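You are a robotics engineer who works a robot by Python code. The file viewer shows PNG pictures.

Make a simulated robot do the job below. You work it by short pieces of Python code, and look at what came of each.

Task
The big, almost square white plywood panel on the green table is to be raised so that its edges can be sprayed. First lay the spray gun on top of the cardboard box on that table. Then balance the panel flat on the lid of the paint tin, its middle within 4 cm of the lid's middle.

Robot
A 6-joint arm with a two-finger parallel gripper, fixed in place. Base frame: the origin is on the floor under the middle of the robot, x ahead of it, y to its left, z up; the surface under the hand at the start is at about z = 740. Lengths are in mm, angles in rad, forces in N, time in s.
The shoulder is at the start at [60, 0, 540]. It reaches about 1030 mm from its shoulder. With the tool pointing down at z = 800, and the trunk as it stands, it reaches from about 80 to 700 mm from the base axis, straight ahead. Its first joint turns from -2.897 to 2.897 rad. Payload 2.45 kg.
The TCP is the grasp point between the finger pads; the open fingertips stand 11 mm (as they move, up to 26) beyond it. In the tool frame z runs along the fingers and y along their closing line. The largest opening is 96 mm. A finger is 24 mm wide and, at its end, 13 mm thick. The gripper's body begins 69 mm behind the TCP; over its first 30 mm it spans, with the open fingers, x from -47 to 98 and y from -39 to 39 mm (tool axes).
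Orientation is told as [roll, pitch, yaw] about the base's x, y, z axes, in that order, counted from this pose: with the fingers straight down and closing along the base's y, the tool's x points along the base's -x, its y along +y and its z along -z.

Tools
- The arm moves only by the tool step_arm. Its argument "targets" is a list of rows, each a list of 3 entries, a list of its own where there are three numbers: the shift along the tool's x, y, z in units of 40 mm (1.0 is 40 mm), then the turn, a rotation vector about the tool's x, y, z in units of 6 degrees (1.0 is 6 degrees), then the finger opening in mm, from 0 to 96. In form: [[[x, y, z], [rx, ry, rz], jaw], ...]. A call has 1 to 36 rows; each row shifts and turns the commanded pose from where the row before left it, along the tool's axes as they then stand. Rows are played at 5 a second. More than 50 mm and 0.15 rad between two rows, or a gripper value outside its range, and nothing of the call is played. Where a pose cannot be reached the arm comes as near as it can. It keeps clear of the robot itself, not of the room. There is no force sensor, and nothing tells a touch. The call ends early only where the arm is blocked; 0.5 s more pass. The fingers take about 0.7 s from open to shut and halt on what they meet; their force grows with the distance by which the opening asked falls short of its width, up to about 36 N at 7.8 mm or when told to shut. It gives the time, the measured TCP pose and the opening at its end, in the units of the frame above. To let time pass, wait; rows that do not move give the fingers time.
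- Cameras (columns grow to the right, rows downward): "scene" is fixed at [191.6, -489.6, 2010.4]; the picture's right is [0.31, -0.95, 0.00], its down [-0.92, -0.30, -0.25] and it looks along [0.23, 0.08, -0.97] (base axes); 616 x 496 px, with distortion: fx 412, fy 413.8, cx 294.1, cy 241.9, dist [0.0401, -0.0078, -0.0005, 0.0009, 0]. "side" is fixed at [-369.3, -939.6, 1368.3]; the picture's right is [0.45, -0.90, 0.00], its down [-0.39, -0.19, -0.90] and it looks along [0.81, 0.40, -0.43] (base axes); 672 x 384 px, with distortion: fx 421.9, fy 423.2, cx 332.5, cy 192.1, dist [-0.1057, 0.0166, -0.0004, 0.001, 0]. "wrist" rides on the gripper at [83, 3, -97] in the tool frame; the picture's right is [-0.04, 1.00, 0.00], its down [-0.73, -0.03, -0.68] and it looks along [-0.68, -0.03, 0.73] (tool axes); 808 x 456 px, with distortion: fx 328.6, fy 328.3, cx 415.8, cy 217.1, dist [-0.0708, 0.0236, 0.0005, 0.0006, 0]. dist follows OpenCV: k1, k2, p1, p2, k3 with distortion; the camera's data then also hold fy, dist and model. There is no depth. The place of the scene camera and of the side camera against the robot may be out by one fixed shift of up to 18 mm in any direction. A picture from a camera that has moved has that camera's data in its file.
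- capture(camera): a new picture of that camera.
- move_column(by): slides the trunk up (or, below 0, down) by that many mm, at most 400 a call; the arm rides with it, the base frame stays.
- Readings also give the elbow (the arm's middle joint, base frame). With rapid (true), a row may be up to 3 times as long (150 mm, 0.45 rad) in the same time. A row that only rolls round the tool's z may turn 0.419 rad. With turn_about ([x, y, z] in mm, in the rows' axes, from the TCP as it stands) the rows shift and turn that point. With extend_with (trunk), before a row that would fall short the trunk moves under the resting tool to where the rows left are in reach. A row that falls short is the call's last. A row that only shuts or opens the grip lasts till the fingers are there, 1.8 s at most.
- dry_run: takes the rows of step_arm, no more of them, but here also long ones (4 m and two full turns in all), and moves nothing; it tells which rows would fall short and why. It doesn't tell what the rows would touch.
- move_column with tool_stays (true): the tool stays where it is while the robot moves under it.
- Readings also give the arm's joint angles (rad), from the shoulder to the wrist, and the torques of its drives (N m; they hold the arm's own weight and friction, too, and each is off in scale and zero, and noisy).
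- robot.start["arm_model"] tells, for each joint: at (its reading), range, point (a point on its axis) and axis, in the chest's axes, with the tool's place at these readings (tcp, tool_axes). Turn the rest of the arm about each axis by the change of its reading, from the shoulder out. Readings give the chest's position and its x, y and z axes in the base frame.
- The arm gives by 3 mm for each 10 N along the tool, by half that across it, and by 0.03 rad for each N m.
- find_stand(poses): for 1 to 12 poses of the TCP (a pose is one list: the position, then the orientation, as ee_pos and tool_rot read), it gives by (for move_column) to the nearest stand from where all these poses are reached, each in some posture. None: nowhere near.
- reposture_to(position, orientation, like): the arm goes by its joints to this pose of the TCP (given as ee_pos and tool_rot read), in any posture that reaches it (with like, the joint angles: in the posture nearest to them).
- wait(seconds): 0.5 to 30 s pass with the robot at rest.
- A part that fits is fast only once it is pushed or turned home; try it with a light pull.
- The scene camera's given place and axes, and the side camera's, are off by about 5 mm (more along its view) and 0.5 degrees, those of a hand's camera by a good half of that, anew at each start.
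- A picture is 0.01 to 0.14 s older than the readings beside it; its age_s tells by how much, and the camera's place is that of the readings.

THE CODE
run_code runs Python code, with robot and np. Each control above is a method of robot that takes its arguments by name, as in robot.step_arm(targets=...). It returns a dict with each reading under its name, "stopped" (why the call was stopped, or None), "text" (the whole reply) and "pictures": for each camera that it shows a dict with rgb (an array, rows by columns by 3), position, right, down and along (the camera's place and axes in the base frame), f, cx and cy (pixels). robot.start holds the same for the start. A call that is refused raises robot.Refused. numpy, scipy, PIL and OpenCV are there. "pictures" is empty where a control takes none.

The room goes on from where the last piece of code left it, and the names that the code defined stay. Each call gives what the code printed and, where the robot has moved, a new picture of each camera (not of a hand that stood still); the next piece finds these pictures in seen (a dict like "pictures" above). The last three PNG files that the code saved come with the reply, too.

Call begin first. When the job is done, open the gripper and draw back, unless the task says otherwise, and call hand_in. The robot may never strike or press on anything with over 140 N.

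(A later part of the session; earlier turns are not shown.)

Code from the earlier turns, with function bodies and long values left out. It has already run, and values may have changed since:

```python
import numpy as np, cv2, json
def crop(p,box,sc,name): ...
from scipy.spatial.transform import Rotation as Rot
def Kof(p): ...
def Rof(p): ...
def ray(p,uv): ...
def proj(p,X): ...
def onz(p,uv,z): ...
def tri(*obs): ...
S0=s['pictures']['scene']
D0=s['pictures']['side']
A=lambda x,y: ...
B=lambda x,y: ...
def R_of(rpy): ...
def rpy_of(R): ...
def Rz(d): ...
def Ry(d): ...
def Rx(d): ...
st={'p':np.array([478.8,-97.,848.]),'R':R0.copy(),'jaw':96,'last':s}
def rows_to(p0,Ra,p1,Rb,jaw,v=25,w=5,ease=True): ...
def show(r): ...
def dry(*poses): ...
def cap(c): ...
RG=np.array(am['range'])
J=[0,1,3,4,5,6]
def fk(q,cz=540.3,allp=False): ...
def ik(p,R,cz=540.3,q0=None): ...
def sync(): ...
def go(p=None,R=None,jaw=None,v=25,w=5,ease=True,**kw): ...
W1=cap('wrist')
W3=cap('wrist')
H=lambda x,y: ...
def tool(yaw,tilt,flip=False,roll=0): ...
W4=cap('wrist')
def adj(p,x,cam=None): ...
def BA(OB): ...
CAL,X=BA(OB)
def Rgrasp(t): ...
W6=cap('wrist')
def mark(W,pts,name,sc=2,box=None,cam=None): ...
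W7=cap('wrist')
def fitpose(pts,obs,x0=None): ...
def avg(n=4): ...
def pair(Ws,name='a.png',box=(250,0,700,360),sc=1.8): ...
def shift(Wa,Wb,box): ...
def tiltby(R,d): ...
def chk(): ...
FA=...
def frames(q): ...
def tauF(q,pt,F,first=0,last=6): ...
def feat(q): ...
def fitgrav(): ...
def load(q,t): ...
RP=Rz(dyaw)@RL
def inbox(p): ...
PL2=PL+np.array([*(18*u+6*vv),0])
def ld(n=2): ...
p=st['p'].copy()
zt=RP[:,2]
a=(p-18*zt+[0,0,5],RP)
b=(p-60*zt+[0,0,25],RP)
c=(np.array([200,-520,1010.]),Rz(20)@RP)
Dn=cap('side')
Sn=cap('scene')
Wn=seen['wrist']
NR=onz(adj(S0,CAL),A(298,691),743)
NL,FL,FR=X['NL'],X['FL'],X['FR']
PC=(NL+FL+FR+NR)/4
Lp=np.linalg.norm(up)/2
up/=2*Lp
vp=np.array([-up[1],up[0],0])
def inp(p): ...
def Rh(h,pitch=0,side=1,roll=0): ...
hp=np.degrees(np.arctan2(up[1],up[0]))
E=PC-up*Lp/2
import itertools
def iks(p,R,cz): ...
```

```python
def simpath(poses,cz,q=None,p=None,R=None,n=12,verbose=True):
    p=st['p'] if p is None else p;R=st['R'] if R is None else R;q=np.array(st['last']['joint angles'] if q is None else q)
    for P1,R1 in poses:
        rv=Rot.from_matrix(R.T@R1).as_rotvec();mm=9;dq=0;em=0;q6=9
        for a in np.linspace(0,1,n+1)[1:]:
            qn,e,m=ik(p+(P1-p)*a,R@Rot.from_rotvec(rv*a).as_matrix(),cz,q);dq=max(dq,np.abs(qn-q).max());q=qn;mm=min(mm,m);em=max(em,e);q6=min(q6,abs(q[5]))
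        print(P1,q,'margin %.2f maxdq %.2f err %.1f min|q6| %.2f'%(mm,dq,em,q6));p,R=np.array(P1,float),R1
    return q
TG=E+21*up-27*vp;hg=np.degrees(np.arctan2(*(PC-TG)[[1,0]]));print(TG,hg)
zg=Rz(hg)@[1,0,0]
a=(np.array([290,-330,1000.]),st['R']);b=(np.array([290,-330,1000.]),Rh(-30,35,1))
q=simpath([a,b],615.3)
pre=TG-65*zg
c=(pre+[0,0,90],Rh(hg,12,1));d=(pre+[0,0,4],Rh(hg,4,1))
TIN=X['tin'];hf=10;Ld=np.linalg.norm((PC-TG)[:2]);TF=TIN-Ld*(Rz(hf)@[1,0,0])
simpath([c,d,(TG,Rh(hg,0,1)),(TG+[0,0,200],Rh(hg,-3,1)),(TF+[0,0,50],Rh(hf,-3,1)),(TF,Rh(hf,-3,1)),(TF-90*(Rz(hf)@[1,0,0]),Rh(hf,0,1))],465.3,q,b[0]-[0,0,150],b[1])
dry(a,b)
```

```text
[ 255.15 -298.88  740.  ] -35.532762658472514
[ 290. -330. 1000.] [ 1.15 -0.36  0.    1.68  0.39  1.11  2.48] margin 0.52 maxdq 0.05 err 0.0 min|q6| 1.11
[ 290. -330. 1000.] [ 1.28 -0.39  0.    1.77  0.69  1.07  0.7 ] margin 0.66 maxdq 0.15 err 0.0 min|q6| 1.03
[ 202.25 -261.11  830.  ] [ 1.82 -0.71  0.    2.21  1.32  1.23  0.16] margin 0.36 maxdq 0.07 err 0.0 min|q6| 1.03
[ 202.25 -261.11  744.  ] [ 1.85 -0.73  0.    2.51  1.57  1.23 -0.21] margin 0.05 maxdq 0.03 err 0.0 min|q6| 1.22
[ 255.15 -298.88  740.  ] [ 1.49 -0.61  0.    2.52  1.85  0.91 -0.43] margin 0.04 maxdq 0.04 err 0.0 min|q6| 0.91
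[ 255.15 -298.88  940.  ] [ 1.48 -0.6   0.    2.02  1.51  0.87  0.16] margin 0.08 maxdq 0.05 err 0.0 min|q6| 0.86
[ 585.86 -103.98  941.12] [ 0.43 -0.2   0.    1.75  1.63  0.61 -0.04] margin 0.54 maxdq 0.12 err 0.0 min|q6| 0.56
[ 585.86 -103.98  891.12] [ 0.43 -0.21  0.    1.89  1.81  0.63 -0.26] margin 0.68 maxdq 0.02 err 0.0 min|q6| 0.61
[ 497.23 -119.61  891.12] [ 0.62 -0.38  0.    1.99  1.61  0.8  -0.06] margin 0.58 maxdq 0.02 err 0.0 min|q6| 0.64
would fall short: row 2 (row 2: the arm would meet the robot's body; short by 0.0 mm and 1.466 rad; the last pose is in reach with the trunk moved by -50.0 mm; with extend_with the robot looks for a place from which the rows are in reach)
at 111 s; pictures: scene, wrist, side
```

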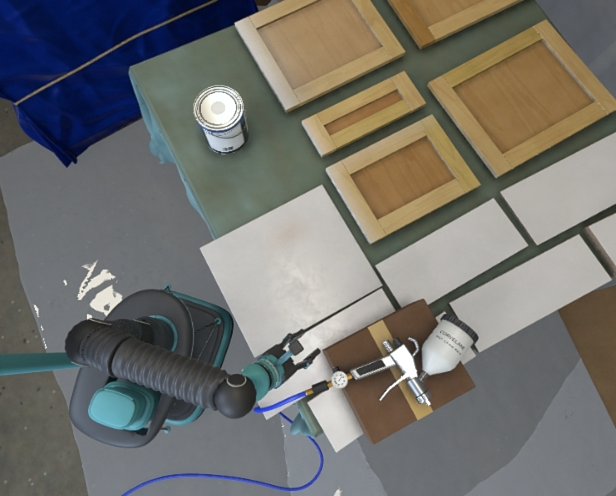

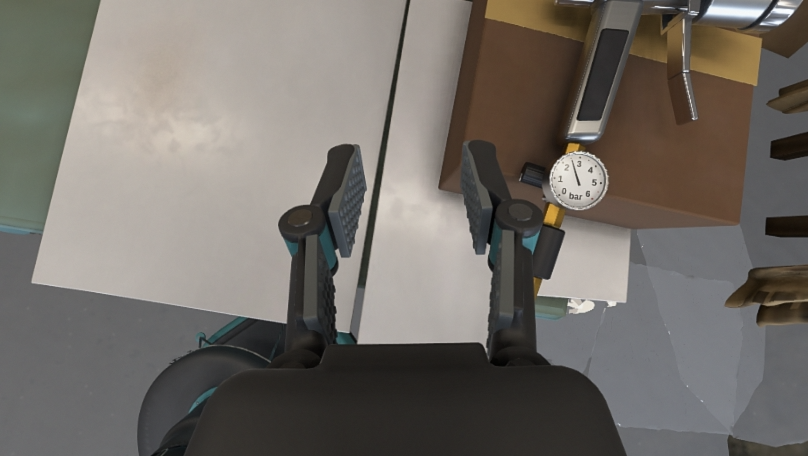

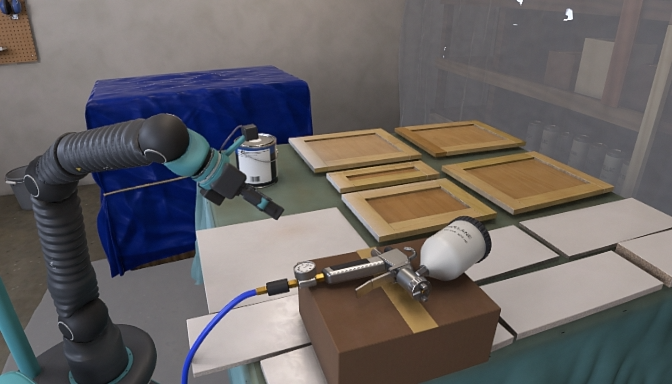

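```python
Sc=adj(S0,CAL);Dc=adj(D0,CAL)
o1,d1=ray(Sc,(50,360));o2,d2=ray(Dc,(12,345))
t=np.linalg.solve(np.array([d1[:2],-d2[:2]]).T,(o2-o1)[:2]);print(o1+d1*t[0],o2+d2*t[1])
def pose6(p,R): return [*map(float,p),*map(float,rpy_of(R))]
for voff in (40,0,-27,-50,-80):
    T=E+21*up+voff*vp;hh=np.degrees(np.arctan2(*(PC-T)[[1,0]]));zz=Rz(hh)@[1,0,0]
    for nm,p,R in (('grasp',T,Rh(hh,0,1)),('pre',T-60*zz+[0,0,4],Rh(hh,4,1)),('up',T+[0,0,200],Rh(hh,-3,1))):
        r=robot.find_stand(poses=[pose6(p,R)]);print(voff,nm,r['text'].replace('\n',' | '))
```

```text
[-66.56 188.39 689.1 ] [-66.56 188.39 527.03]
40 grasp by: None
40 pre by: None
40 up by: None
0 grasp by: None
0 pre by: None
0 up by: None
-27 grasp by: None
-27 pre by: None
-27 up by: 0.0
-50 grasp by: -100.0
-50 pre by: -100.0
-50 up by: 0.0
-80 grasp by: -100.0
-80 pre by: -100.0
-80 up by: 0.0
at 111 s; pictures: scene, wrist, side
```

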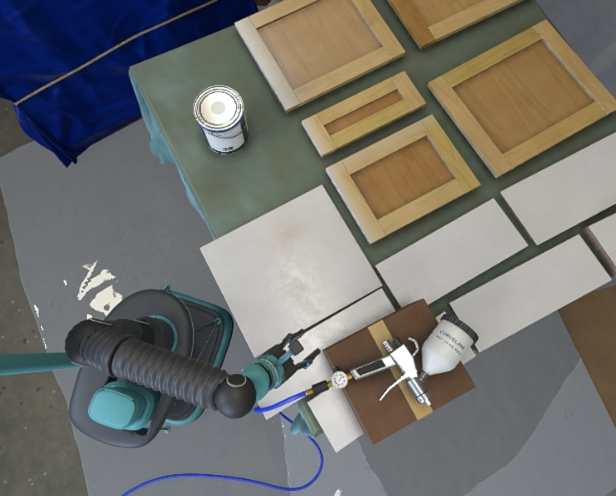

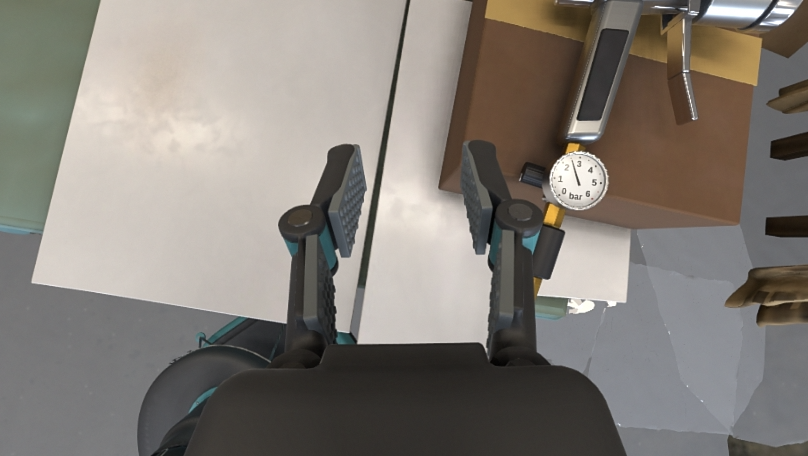

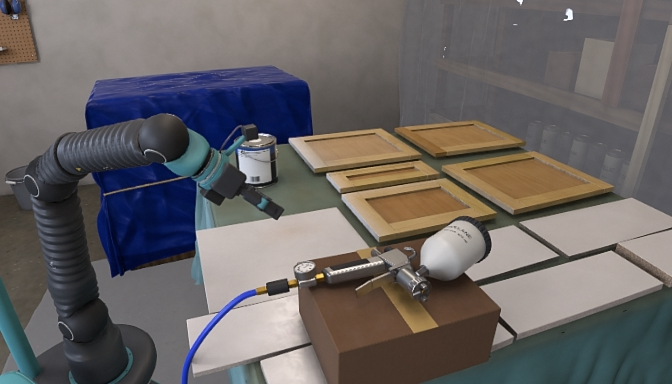

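```python
MAST=np.array([-67,188.])
def mastd(q):
    _,_,Pj=fk(q,0,True);a,b=Pj[1][:2],Pj[2][:2];t=np.clip((MAST-a)@(b-a)/((b-a)@(b-a)+1e-9),0,1);return np.linalg.norm(a+t*(b-a)-MAST)
def simpath(poses,cz,q=None,p=None,R=None,n=12):
    p=st['p'] if p is None else p;R=st['R'] if R is None else R;q=np.array(st['last']['joint angles'] if q is None else q)
    for P1,R1 in poses:
        rv=Rot.from_matrix(R.T@R1).as_rotvec();mm=9;dq=0;em=0;q6=9;md=999
        for a in np.linspace(0,1,n+1)[1:]:
            qn,e,m=ik(p+(P1-p)*a,R@Rot.from_rotvec(rv*a).as_matrix(),cz,q);dq=max(dq,np.abs(qn-q).max());q=qn;mm=min(mm,m);em=max(em,e);q6=min(q6,abs(q[5]));md=min(md,mastd(q))
        print(P1,q,'margin %.2f maxdq %.2f err %.1f min|q6| %.2f mast %.0f'%(mm,dq,em,q6,md));p,R=np.array(P1,float),R1
    return q
TG=E+20*up-48*vp;hg=np.degrees(np.arctan2(*(PC-TG)[[1,0]]));zg=Rz(hg)@[1,0,0];print(TG,hg)
a=(np.array([200,-470,1010.]),Rh(-30,35,1));b=(np.array([185,-330,1010.]),Rh(hg,10,1))
q=simpath([a,b],615.3)
pre=TG-65*zg
c=(pre+[0,0,90],Rh(hg,5,1));d=(pre+[0,0,2],Rh(hg,1,1))
simpath([c,d,(TG,Rh(hg,0,1)),(TG+[0,0,200],Rh(hg,-3,1))],465.3,q,b[0]-[0,0,150],b[1])
r=dry(a,b)
if 'every row' in r['text']:
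    go(*a,w=7);go(*b,w=6)
    r=robot.move_column(by=-150);st['p']=st['p']-[0,0,150];show(r)
    dry(c,d,(TG,Rh(hg,0,1)),(TG+[0,0,200],Rh(hg,-3,1)))
```

```text
[ 240.02 -313.48  740.  ] -29.747887765602588
[ 200. -470. 1010.] [ 1.62 -0.08  0.    1.48  0.86  1.29  0.43] margin 0.71 maxdq 0.14 err 0.0 min|q6| 1.24 mast 228
[ 185. -330. 1010.] [ 1.86 -0.47  0.    2.03  1.39  1.34  0.05] margin 0.53 maxdq 0.05 err 0.0 min|q6| 1.26 mast 169
[ 183.59 -281.23  830.  ] [ 1.95 -0.6   0.    2.23  1.49  1.43 -0.05] margin 0.34 maxdq 0.02 err 0.0 min|q6| 1.35 mast 176
[ 183.59 -281.23  742.  ] [ 1.96 -0.57  0.    2.48  1.6   1.44 -0.34] margin 0.08 maxdq 0.03 err 0.0 min|q6| 1.43 mast 189
[ 240.02 -313.48  740.  ] [ 1.63 -0.51  0.    2.47  1.75  1.15 -0.43] margin 0.08 maxdq 0.03 err 0.0 min|q6| 1.15 mast 140
[ 240.02 -313.48  940.  ] [ 1.63 -0.53  0.    1.98  1.57  1.11  0.1 ] margin 0.13 maxdq 0.05 err 0.0 min|q6| 1.11 mast 139
every row is in reach
t 113.9 pos [200.8, -469.4, 1010.1] rot [0.967, -0.005, -2.095] open 43.6 stopped None
   err [0.8 0.6 0.1] [-0.45 -0.21 -0.03] q [1.616, -0.08, 0.0, 1.485, 0.864, 1.286, 0.421] tq [1.04, -10.65, -0.2, -11.17, 1.08, -0.64, -0.11] trunk [-150.0, 0.0]
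t 115.9 pos [186.8, -329.9, 1008.9] rot [1.399, 0.0, -2.092] open 43.6 stopped None
   err [ 1.8  0.1 -1.1] [-0.08 -0.14 -0.11] q [1.852, -0.473, 0.0, 2.033, 1.389, 1.335, 0.054] tq [0.82, -0.47, 0.15, -11.85, 1.3, -0.04, -0.06] trunk [-150.0, 0.0]
t 118.2 pos [184.1, -329.0, 860.3] rot [1.397, 0.0, -2.091] open 43.6 stopped None
   err [-0.9  1.   0.3] [-0.02 -0.04 -0.06] q [1.852, -0.473, 0.0, 2.037, 1.389, 1.335, 0.049] tq [0.5, -1.27, -0.01, -11.04, 1.44, -0.19, -0.09] trunk [0.0, 150.0]
every row is in reach
at 118 s; pictures: scene, wrist, side
```

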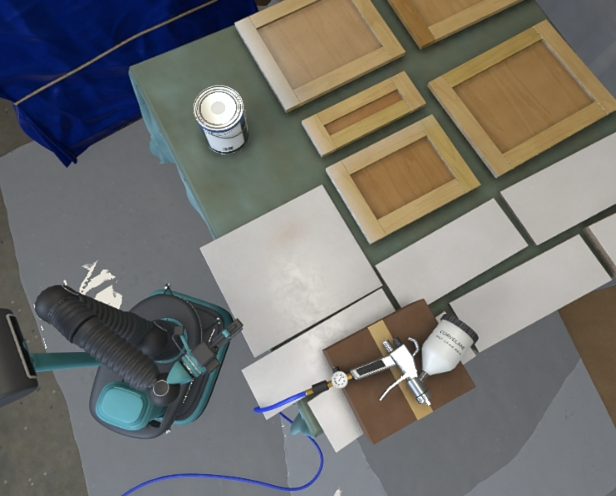

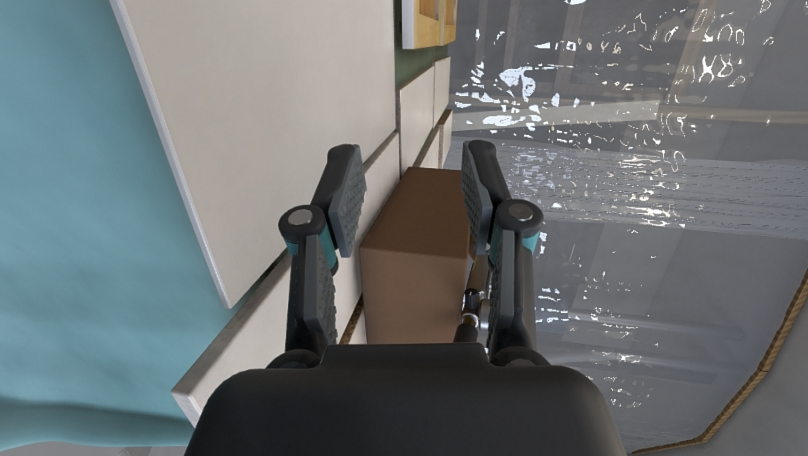

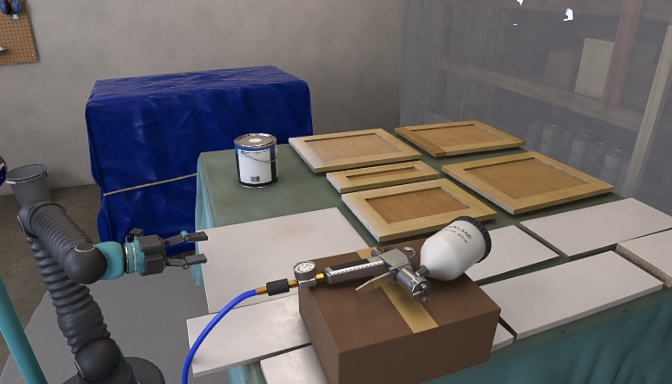

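```python
W11=seen['wrist'];W11['cam']='w'
go(*c,v=20);go(pre+[0,0,1],Rh(hg,0,1),v=15)
avg(2)
W12=cap('wrist');W12['cam']='w'
edge=[E+vp*v_+[0,0,dz] for v_ in (-186,-120,-80,-48,-20,0,20) for dz in (3,-3)]
mark(W12,edge,'a.png');mark(W11,edge,'b.png')
```

```text
t 119.5 pos [184.1, -281.6, 828.8] rot [1.489, -0.005, -2.094] open 43.6 stopped None
   err [ 0.51 -0.37 -1.2 ] [-0.4  -0.13 -0.23] q [1.943, -0.599, 0.0, 2.239, 1.499, 1.415, -0.063] tq [0.8, 3.05, -0.09, -11.45, 1.4, -0.02, -0.09] trunk [0.0, 150.0]
t 121.5 pos [182.8, -281.0, 738.7] rot [1.577, -0.002, -2.093] open 43.6 stopped None
   err [-0.79  0.23 -2.3 ] [-0.28 -0.25 -0.17] q [1.951, -0.562, 0.0, 2.506, 1.627, 1.442, -0.379] tq [1.0, 1.4, 0.16, -11.43, 1.22, 0.47, -0.04] trunk [0.0, 150.0]
  avg tq [  1.06   1.76   0.06 -10.93   1.27   0.59  -0.08] open 43.6 pos [182.8, -280.9, 739.0] [1.575, -0.002, -2.093]
at 123 s; pictures: scene, wrist, side, a.png, b.png
```

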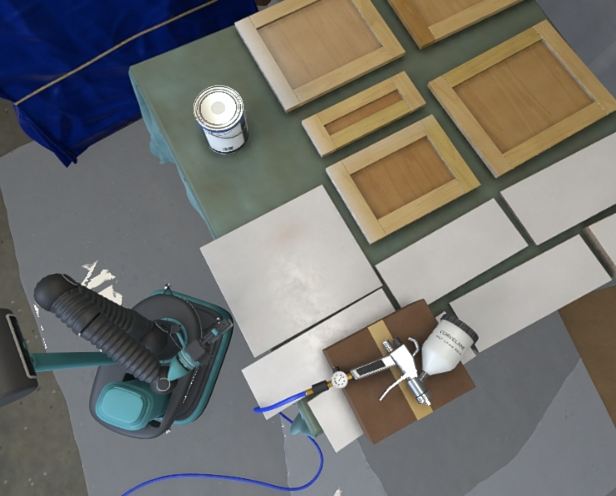

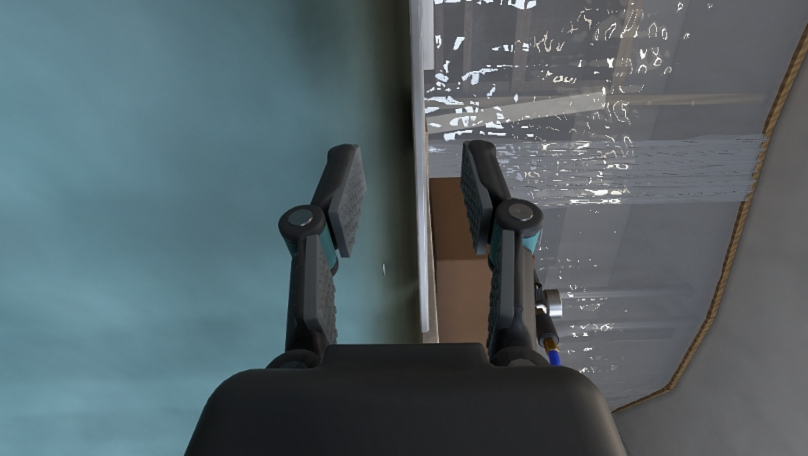

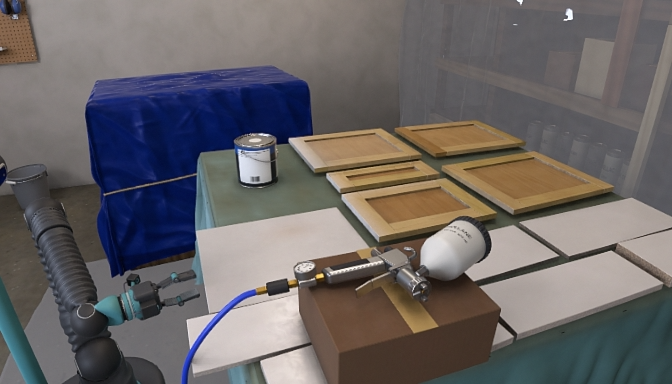

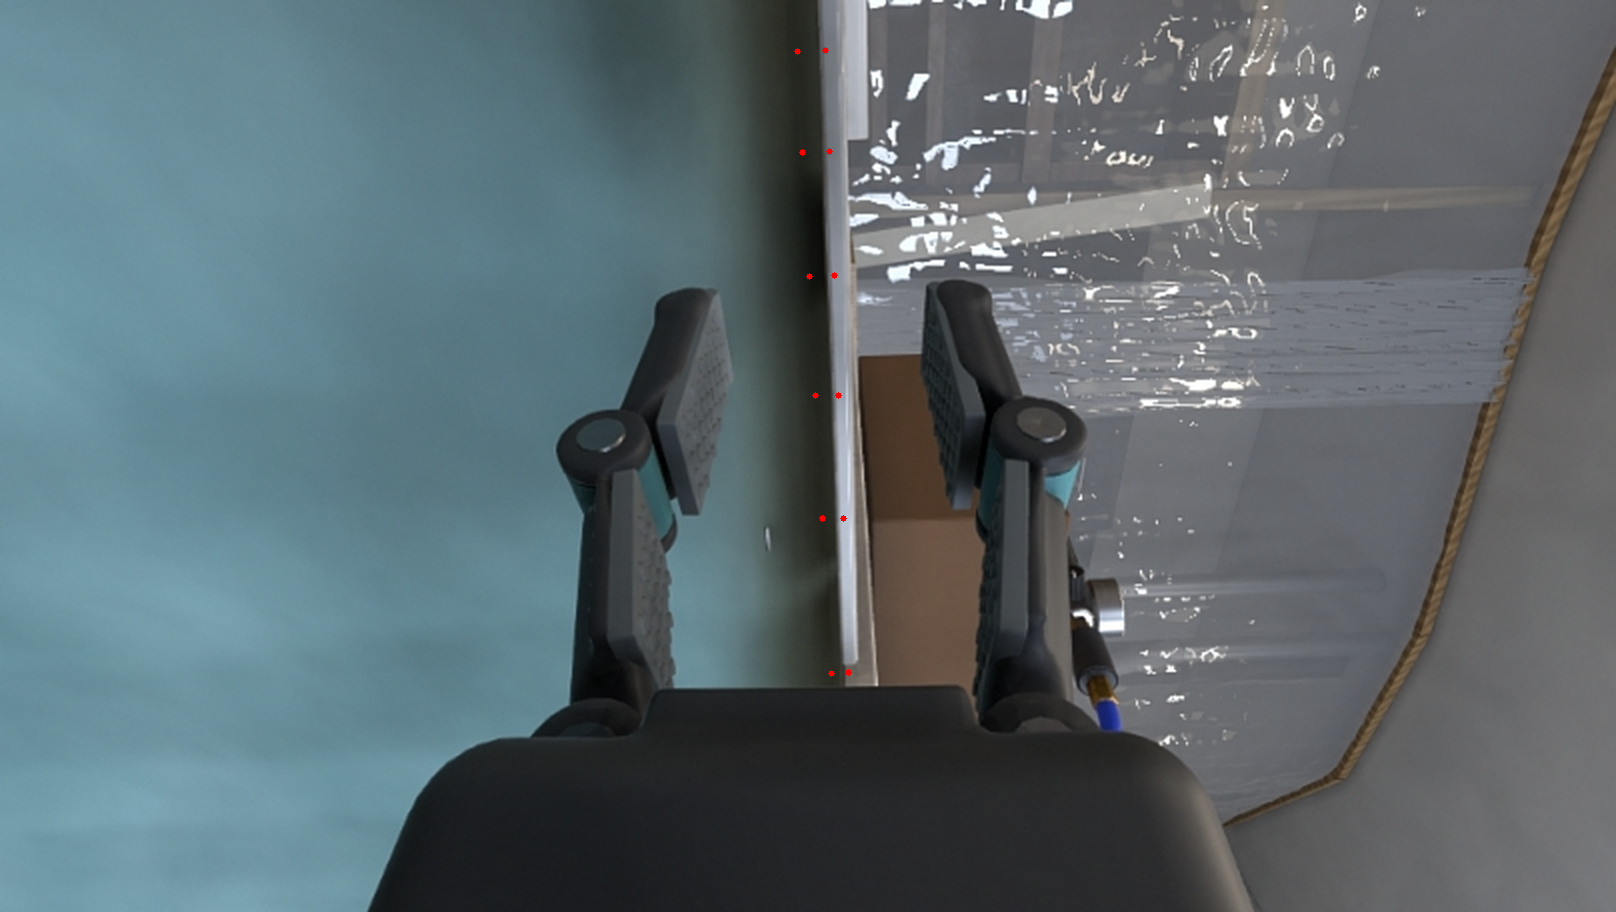

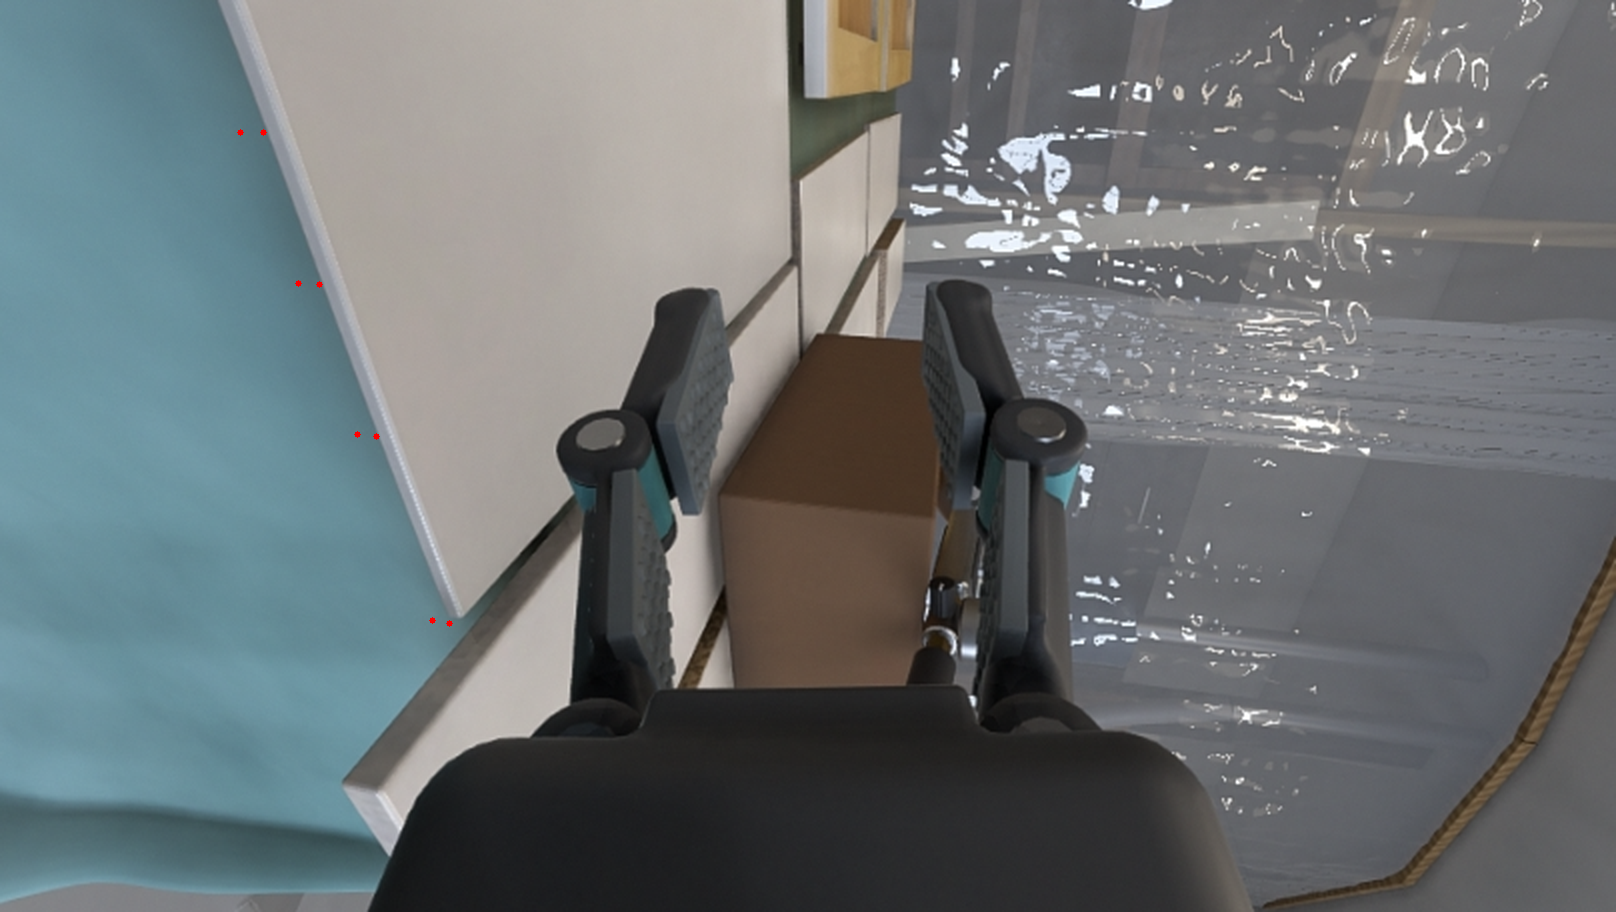

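```python
FA.append((st['last']['joint angles'],[1.06,1.76,0.06,-10.93,1.27,0.59,-0.08]))
TG[2]=745.5;RGp=Rh(hg,0,1)
go(TG-25*zg,RGp,v=10)
go(TG-5*zg,v=5);t1=avg(2)
W13=cap('wrist');W13['cam']='w'
mark(W13,[E+vp*v_+[0,0,dz] for v_ in (-186,-120,-80,-48,-20,0,20) for dz in (6.7,1.4)],'a.png')
Sn=cap('scene');crop(Sn,(170,270,310,400),7,'b.png')
```

```text
t 124.2 pos [218.5, -300.0, 744.3] rot [1.575, -0.002, -2.093] open 43.6 stopped None
   err [ 0.18  1.08 -1.2 ] [-0.22 -0.15 -0.17] q [1.744, -0.539, 0.0, 2.48, 1.705, 1.248, -0.394] tq [1.73, 0.34, 0.17, -11.4, 1.19, 0.6, -0.04] trunk [0.0, 150.0]
t 125.9 pos [235.6, -310.6, 744.3] rot [1.575, -0.002, -2.093] open 43.6 stopped None
   err [-0.08  0.4  -1.2 ] [-0.22 -0.15 -0.17] q [1.649, -0.517, 0.0, 2.468, 1.749, 1.162, -0.422] tq [1.01, 0.21, -0.09, -11.74, 1.23, 0.56, -0.1] trunk [0.0, 150.0]
  avg tq [  1.1    0.18  -0.08 -11.37   1.16   0.66  -0.14] open 43.6 pos [235.6, -310.5, 744.3] [1.575, -0.002, -2.093]
at 127 s; pictures: scene, wrist, side, a.png, b.png
```

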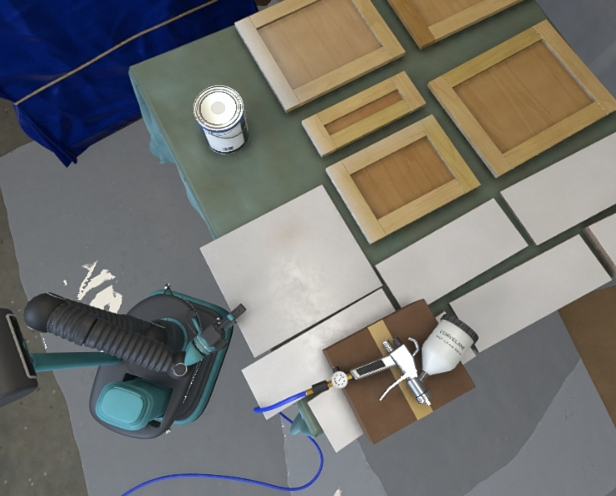

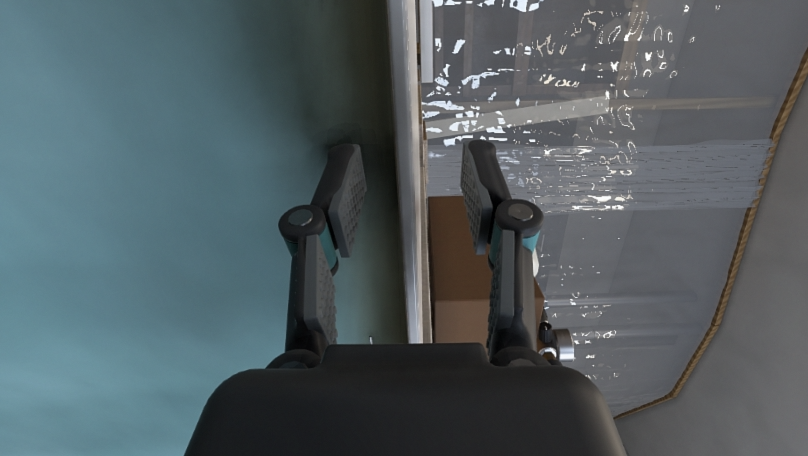

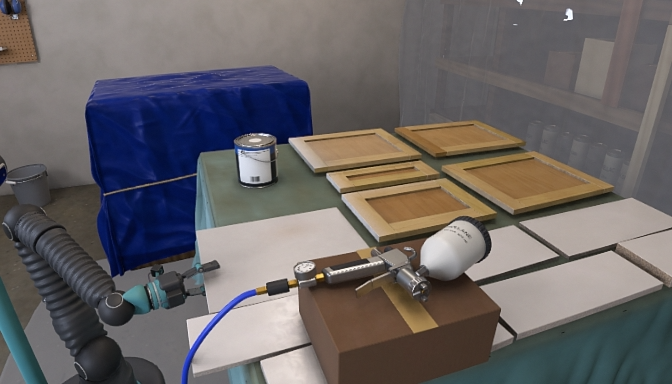

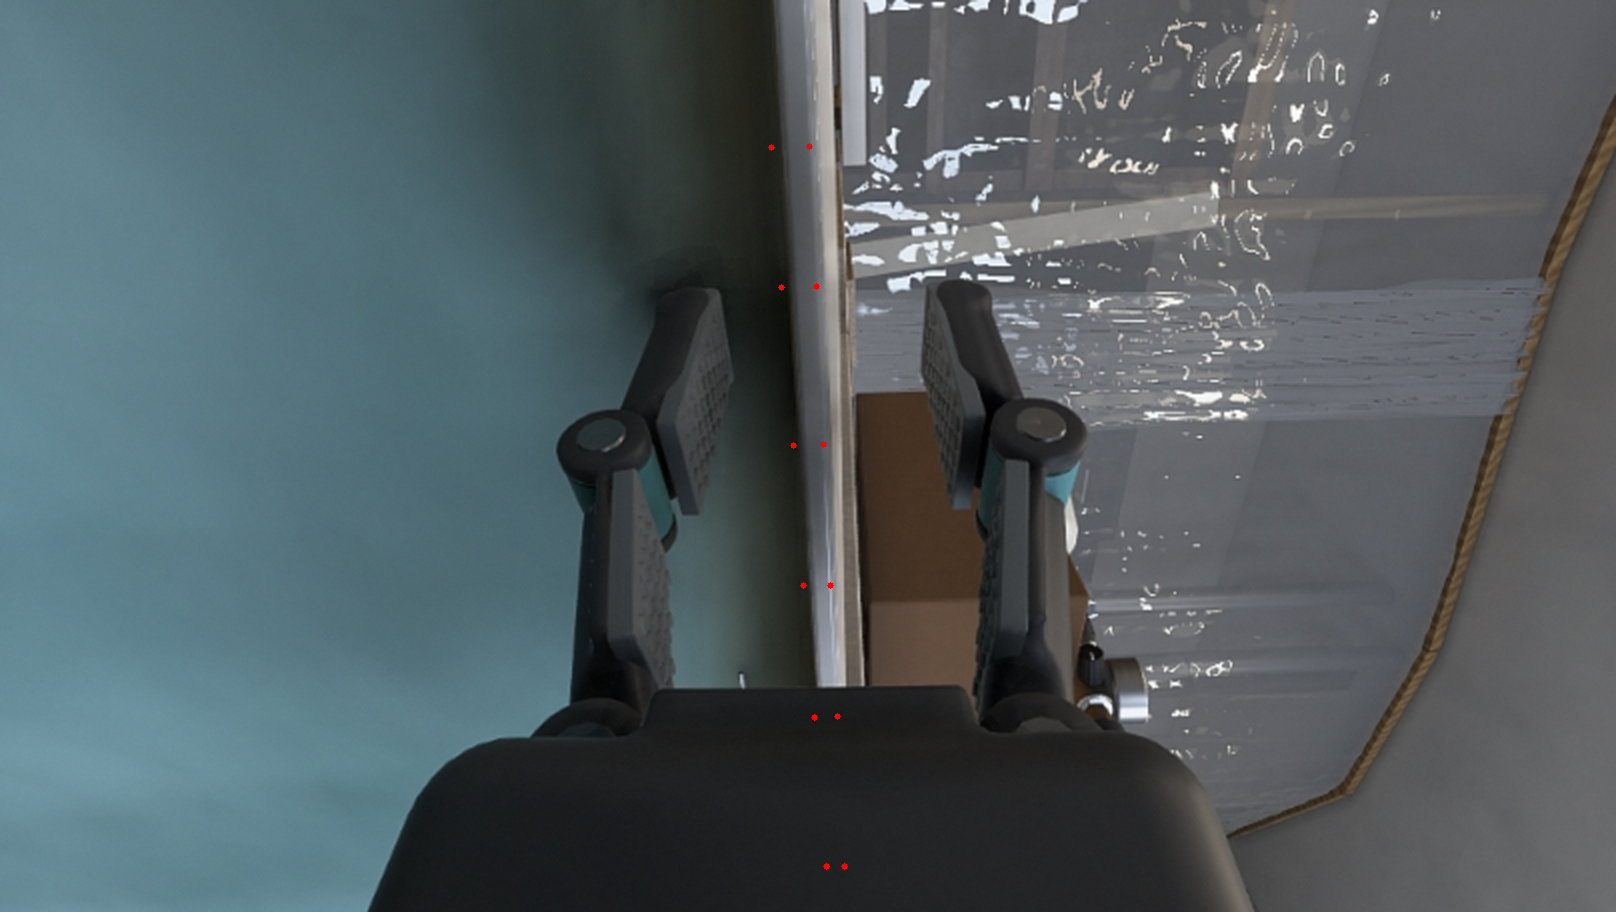

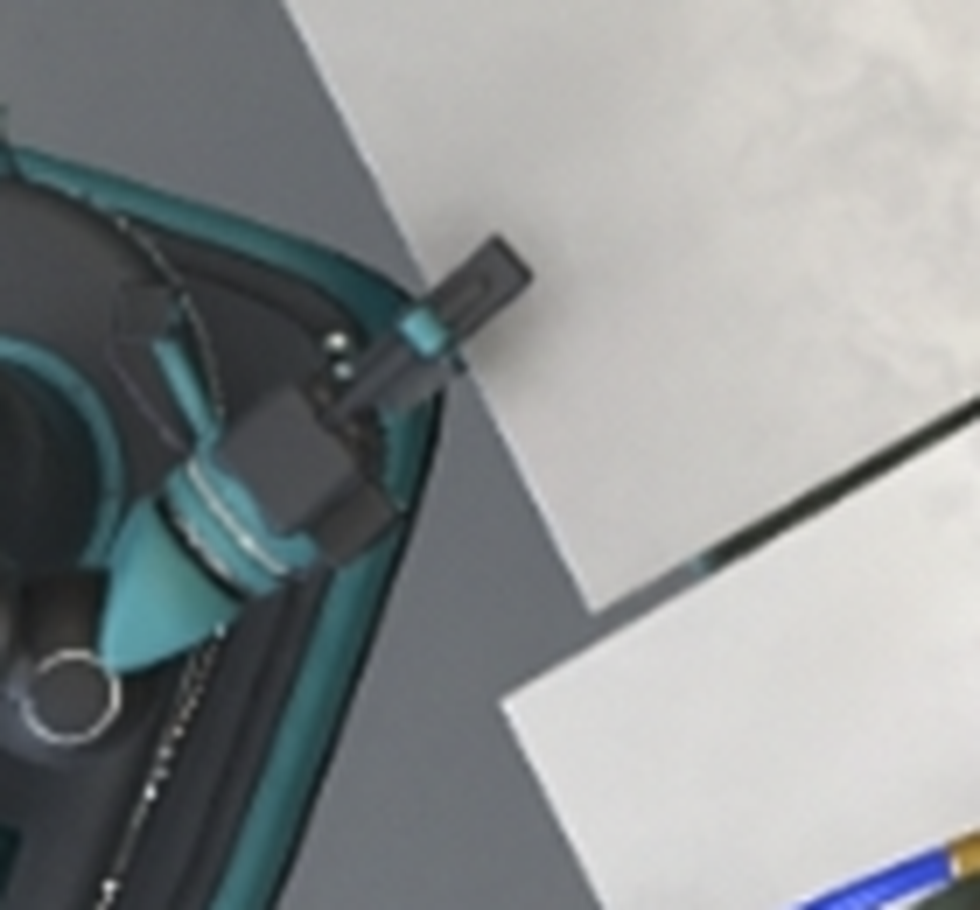

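```python
FA.append((st['last']['joint angles'],list(t1)))
TG2=TG-1*zg+[0,0,-1]
go(TG2,v=3);avg(2)
go(jaw=0);avg(4)
W14=cap('wrist');mark(W14,[],'a.png',sc=3,box=(250,60,600,400),cam='w')
```

```text
t 128.1 pos [240.5, -312.7, 744.7] rot [1.575, -0.002, -2.093] open 43.6 stopped None
   err [1.35 0.29 0.2 ] [-0.22 -0.15 -0.17] q [1.627, -0.511, 0.0, 2.466, 1.761, 1.143, -0.429] tq [0.57, -0.27, 0.14, -11.3, 1.24, 0.56, -0.09] trunk [0.0, 150.0]
  avg tq [  1.17   0.22   0.04 -11.34   1.19   0.65  -0.1 ] open 43.6 pos [240.3, -312.8, 744.7] [1.575, -0.002, -2.093]
t 130.1 pos [239.9, -312.8, 742.1] rot [1.571, -0.002, -2.093] open 6.1 stopped None
   err [ 0.75  0.19 -2.4 ] [-0.11  0.05 -0.17] q [1.628, -0.511, 0.0, 2.468, 1.759, 1.143, -0.429] tq [0.93, -1.1, 0.0, -13.05, 1.69, 0.9, -0.05] trunk [0.0, 150.0]
  avg tq [  0.85  -0.77   0.04 -13.18   1.77   0.99  -0.12] open 6.1 pos [239.9, -312.8, 742.3] [1.571, -0.002, -2.093]
at 132 s; pictures: scene, wrist, side, a.png
```

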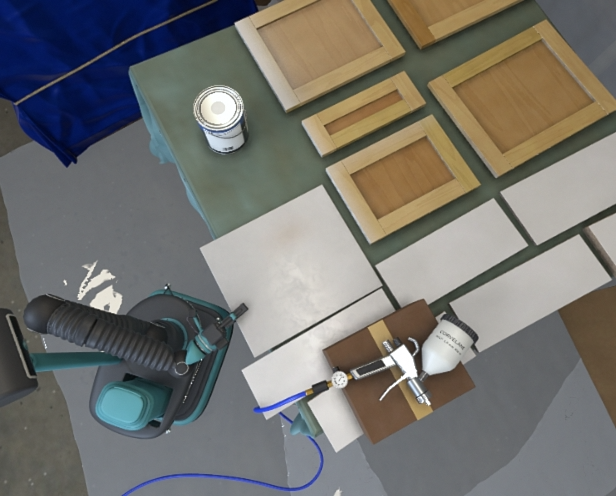

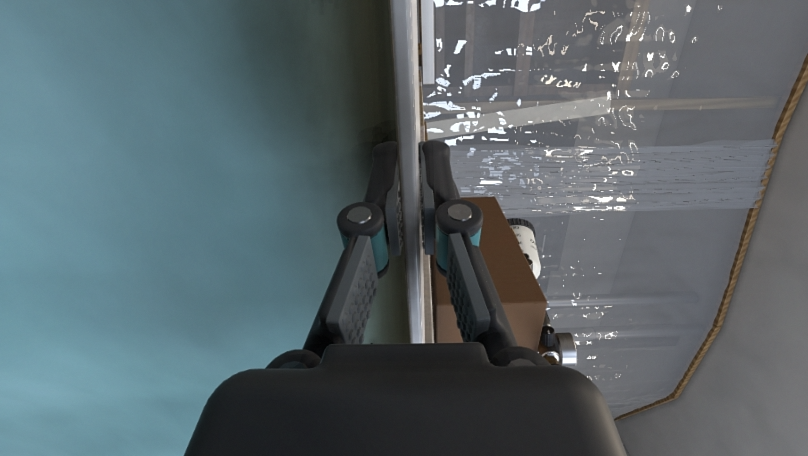

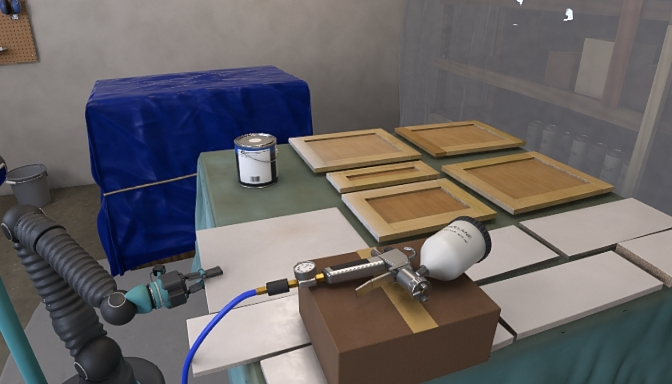

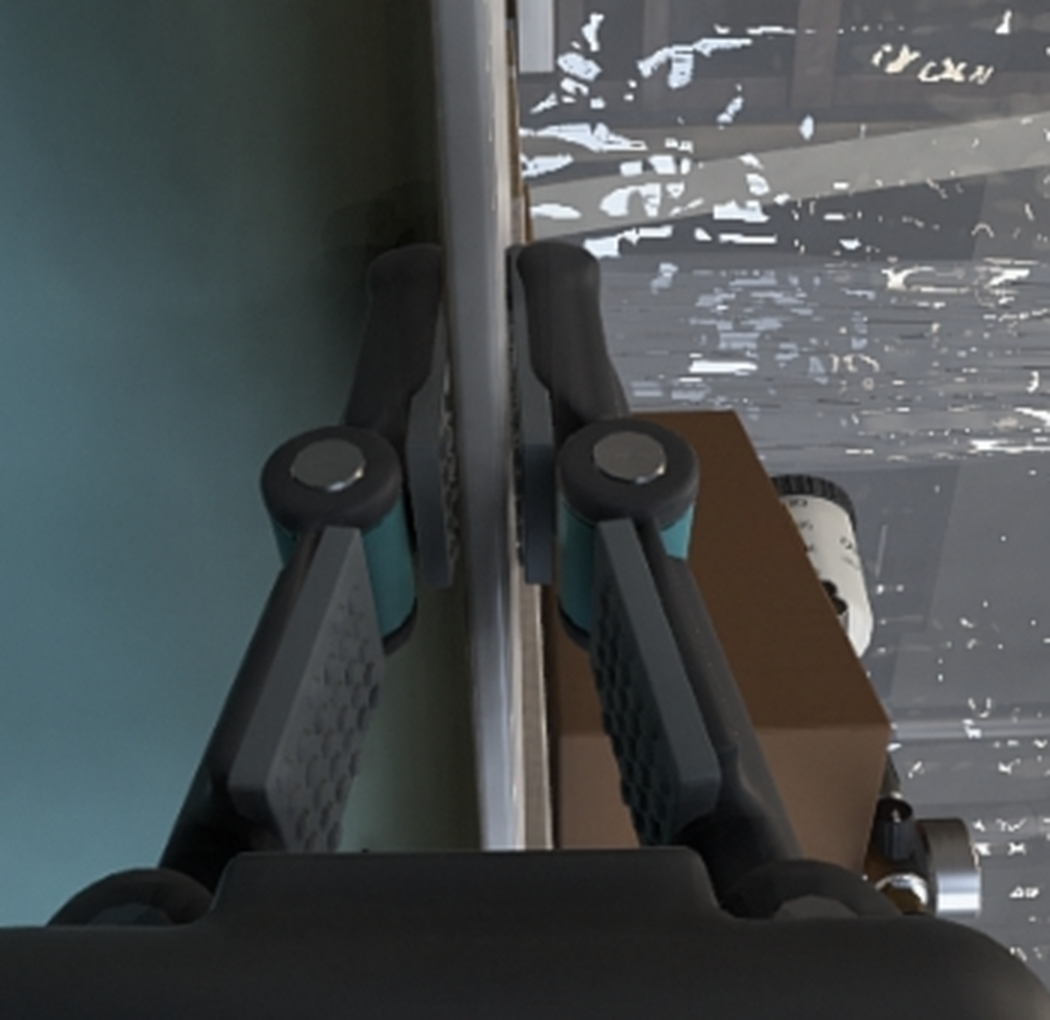

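```python
TH=fitgrav()
Dp=cap('side');Sp=cap('scene')
for dz in (6,14,25):
    go(TG2+[0,0,dz],v=3);avg(2);ld(1)
W15=cap('wrist');mark(W15,[],'a.png',sc=3,box=(250,60,600,400),cam='w')
Dn=cap('side');pair((Dp,Dn),'b.png',(170,190,390,330),3.6)
```

```text
t 133.4 pos [240.3, -312.0, 751.9] rot [1.569, 0.002, -2.092] open 6.1 stopped None
   err [1.15 0.99 1.4 ] [ 0.15  0.03 -0.11] q [1.628, -0.518, 0.0, 2.449, 1.745, 1.136, -0.396] tq [0.91, -1.32, 0.11, -13.2, 1.85, 1.05, -0.31] trunk [0.0, 150.0]
  avg tq [  1.    -0.81  -0.01 -13.18   1.88   1.02  -0.3 ] open 6.1 pos [240.3, -312.0, 751.5] [1.571, 0.002, -2.092]
   z 751.5 W 3.4 N, Mx 103 My -293 Nmm, off [ 30.2  -85.59]
t 136.6 pos [240.0, -313.3, 757.8] rot [1.563, -0.007, -2.093] open 6.1 stopped None
   err [ 0.85 -0.31 -0.7 ] [-0.13  0.59 -0.17] q [1.632, -0.522, 0.0, 2.429, 1.728, 1.134, -0.375] tq [1.3, -1.46, -0.17, -13.93, 2.75, 1.4, -0.2] trunk [0.0, 150.0]
  avg tq [  0.97  -1.45  -0.01 -14.19   2.71   1.33  -0.23] open 6.1 pos [240.0, -313.5, 757.6] [1.566, -0.006, -2.092]
   z 757.6 W 5.3 N, Mx 535 My -442 Nmm, off [100.06 -82.62]
t 139.6 pos [240.1, -311.8, 766.5] rot [1.55, -0.009, -2.095] open 6.3 stopped None
   err [ 0.95  1.19 -3.  ] [ 0.15  1.29 -0.29] q [1.634, -0.532, 0.0, 2.402, 1.695, 1.126, -0.332] tq [0.46, -2.43, -0.33, -14.92, 3.3, 1.43, -0.07] trunk [0.0, 150.0]
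  avg tq [  0.73  -2.15  -0.07 -14.84   3.3    1.38  -0.07] open 6.3 pos [240.3, -311.6, 766.4] [1.55, -0.009, -2.094]
   z 766.4 W 6.3 N, Mx 930 My -555 Nmm, off [147.49 -88.11]
at 141 s; pictures: scene, wrist, side, a.png, b.png
```

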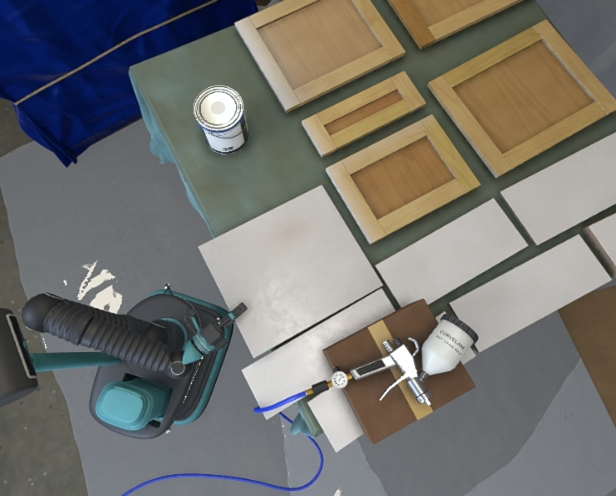

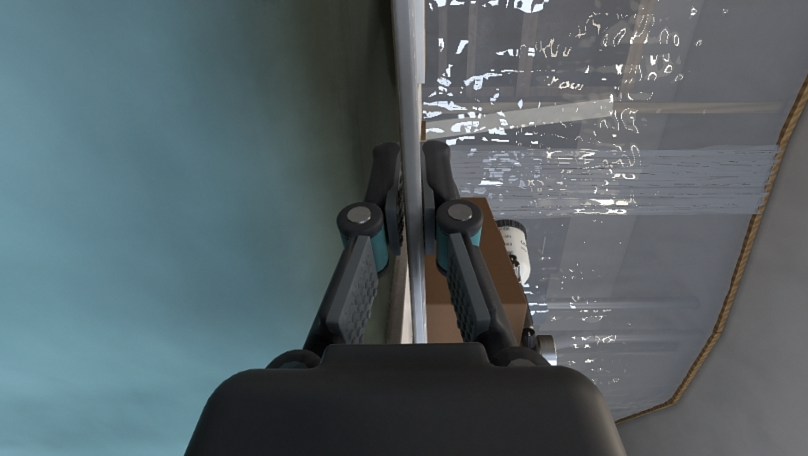

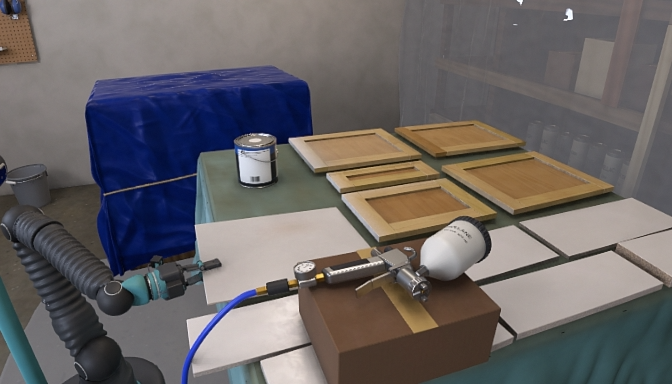

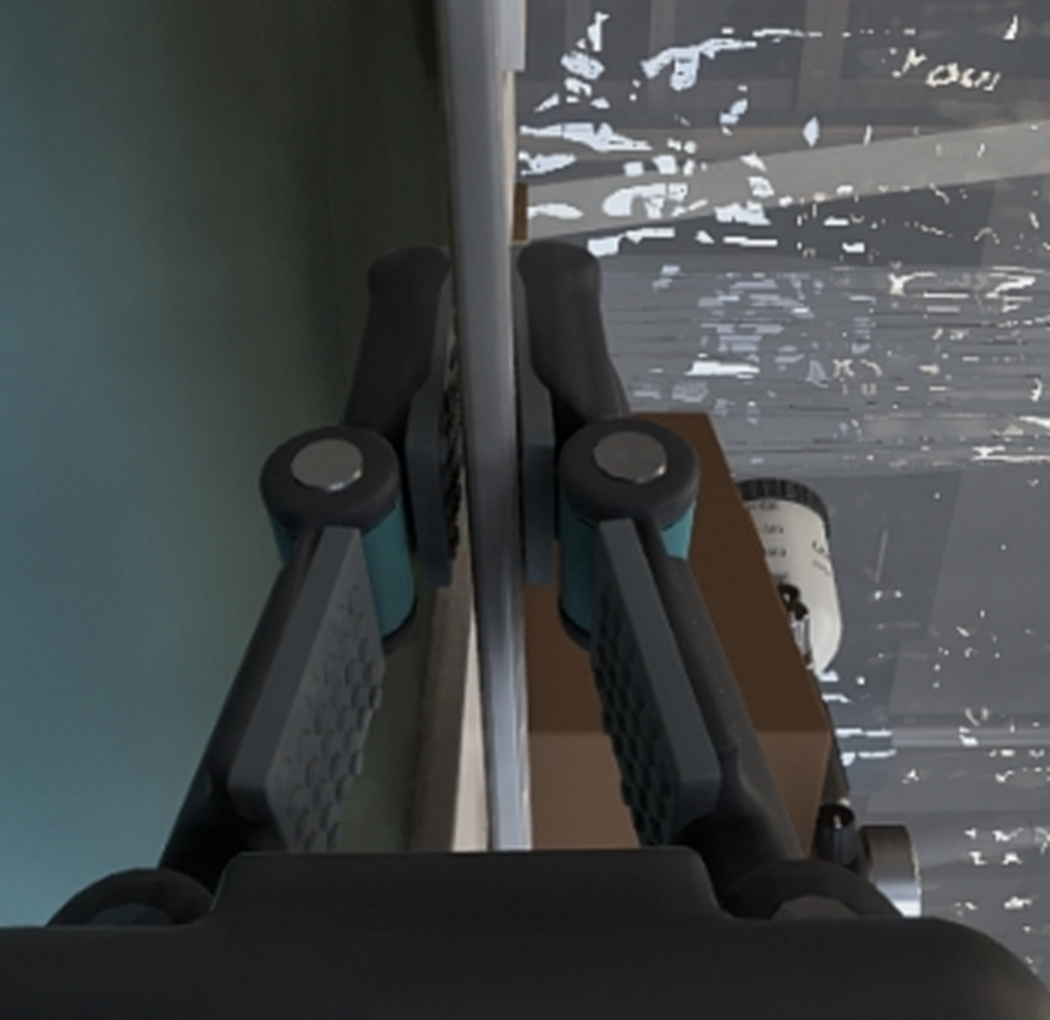

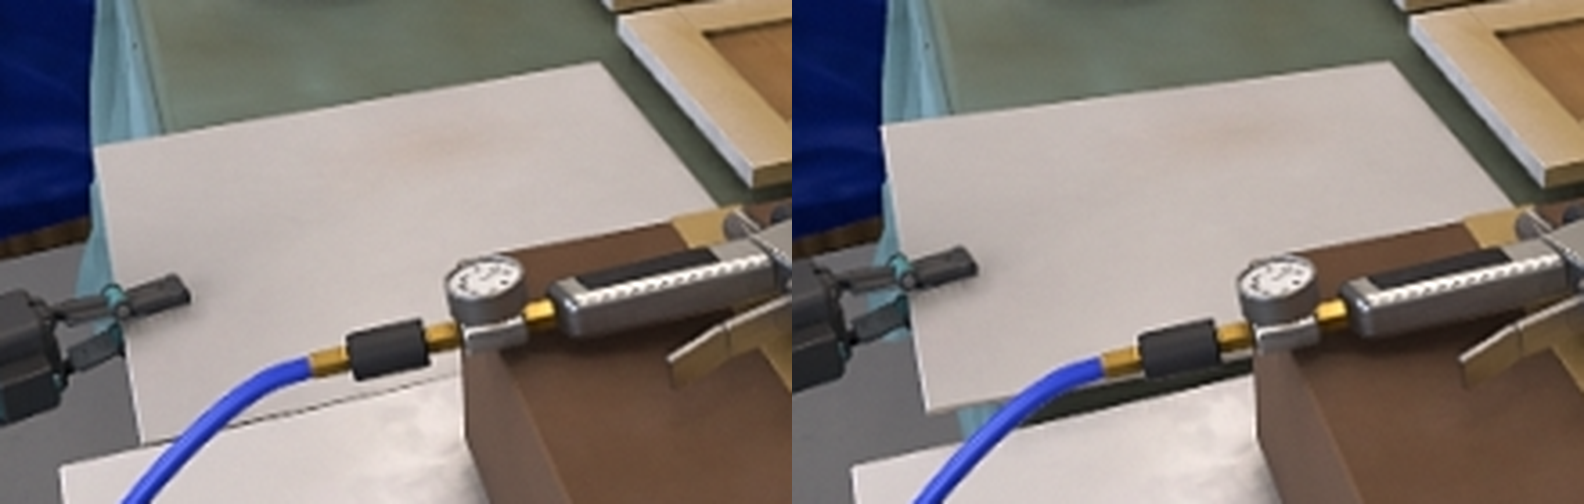

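```python
for pi in (-1.2,-2.4,-3.5):
    go(TG2+[0,0,25],Rh(hg,pi,1),w=.6);avg(2);ld(1)
    if st['last']['opening']>8: break
W16=cap('wrist');mark(W16,[],'a.png',sc=3,box=(250,60,600,400),cam='w')
Dn=cap('side');pair((Dp,Dn),'b.png',(170,190,390,330),3.6)
```

```text
t 142.4 pos [240.4, -313.6, 768.9] rot [1.593, -0.003, -2.091] open 6.3 stopped None
   err [ 1.25 -0.61 -0.6 ] [-0.19  0.02 -0.06] q [1.63, -0.524, 0.0, 2.419, 1.751, 1.143, -0.372] tq [0.51, -2.81, 0.06, -14.93, 2.86, 1.63, -0.01] trunk [0.0, 150.0]
  avg tq [  0.84  -2.14   0.   -15.05   3.21   1.6   -0.09] open 6.3 pos [240.5, -313.3, 768.8] [1.591, -0.003, -2.091]
   z 768.8 W 5.7 N, Mx 1059 My -664 Nmm, off [ 185.4  -116.13]
t 145.2 pos [239.4, -313.7, 769.5] rot [1.613, -0.006, -2.094] open 6.3 stopped None
   err [ 0.25 -0.71  0.  ] [-0.31  0.16 -0.23] q [1.632, -0.522, 0.0, 2.428, 1.777, 1.152, -0.394] tq [0.79, -2.32, -0.3, -14.86, 3.24, 1.51, -0.16] trunk [0.0, 150.0]
  avg tq [  0.94  -2.16  -0.02 -14.86   3.22   1.66  -0.12] open 6.3 pos [239.4, -313.7, 769.3] [1.615, -0.004, -2.095]
   z 769.3 W 6.4 N, Mx 909 My -562 Nmm, off [142.65 -88.2 ]
t 147.9 pos [238.8, -313.9, 767.4] rot [1.634, -0.006, -2.092] open 6.3 stopped None
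   err [-0.35 -0.91 -2.1 ] [-0.36  0.07 -0.11] q [1.634, -0.517, 0.0, 2.44, 1.803, 1.166, -0.421] tq [0.56, -1.37, 0.21, -14.59, 3.04, 1.79, 0.04] trunk [0.0, 150.0]
  avg tq [  1.1   -1.92   0.1  -14.72   3.14   1.84  -0.09] open 6.3 pos [239.0, -314.1, 767.3] [1.634, -0.004, -2.091]
   z 767.3 W 6.7 N, Mx 868 My -523 Nmm, off [128.72 -77.62]
at 149 s; pictures: scene, wrist, side, a.png, b.png
```

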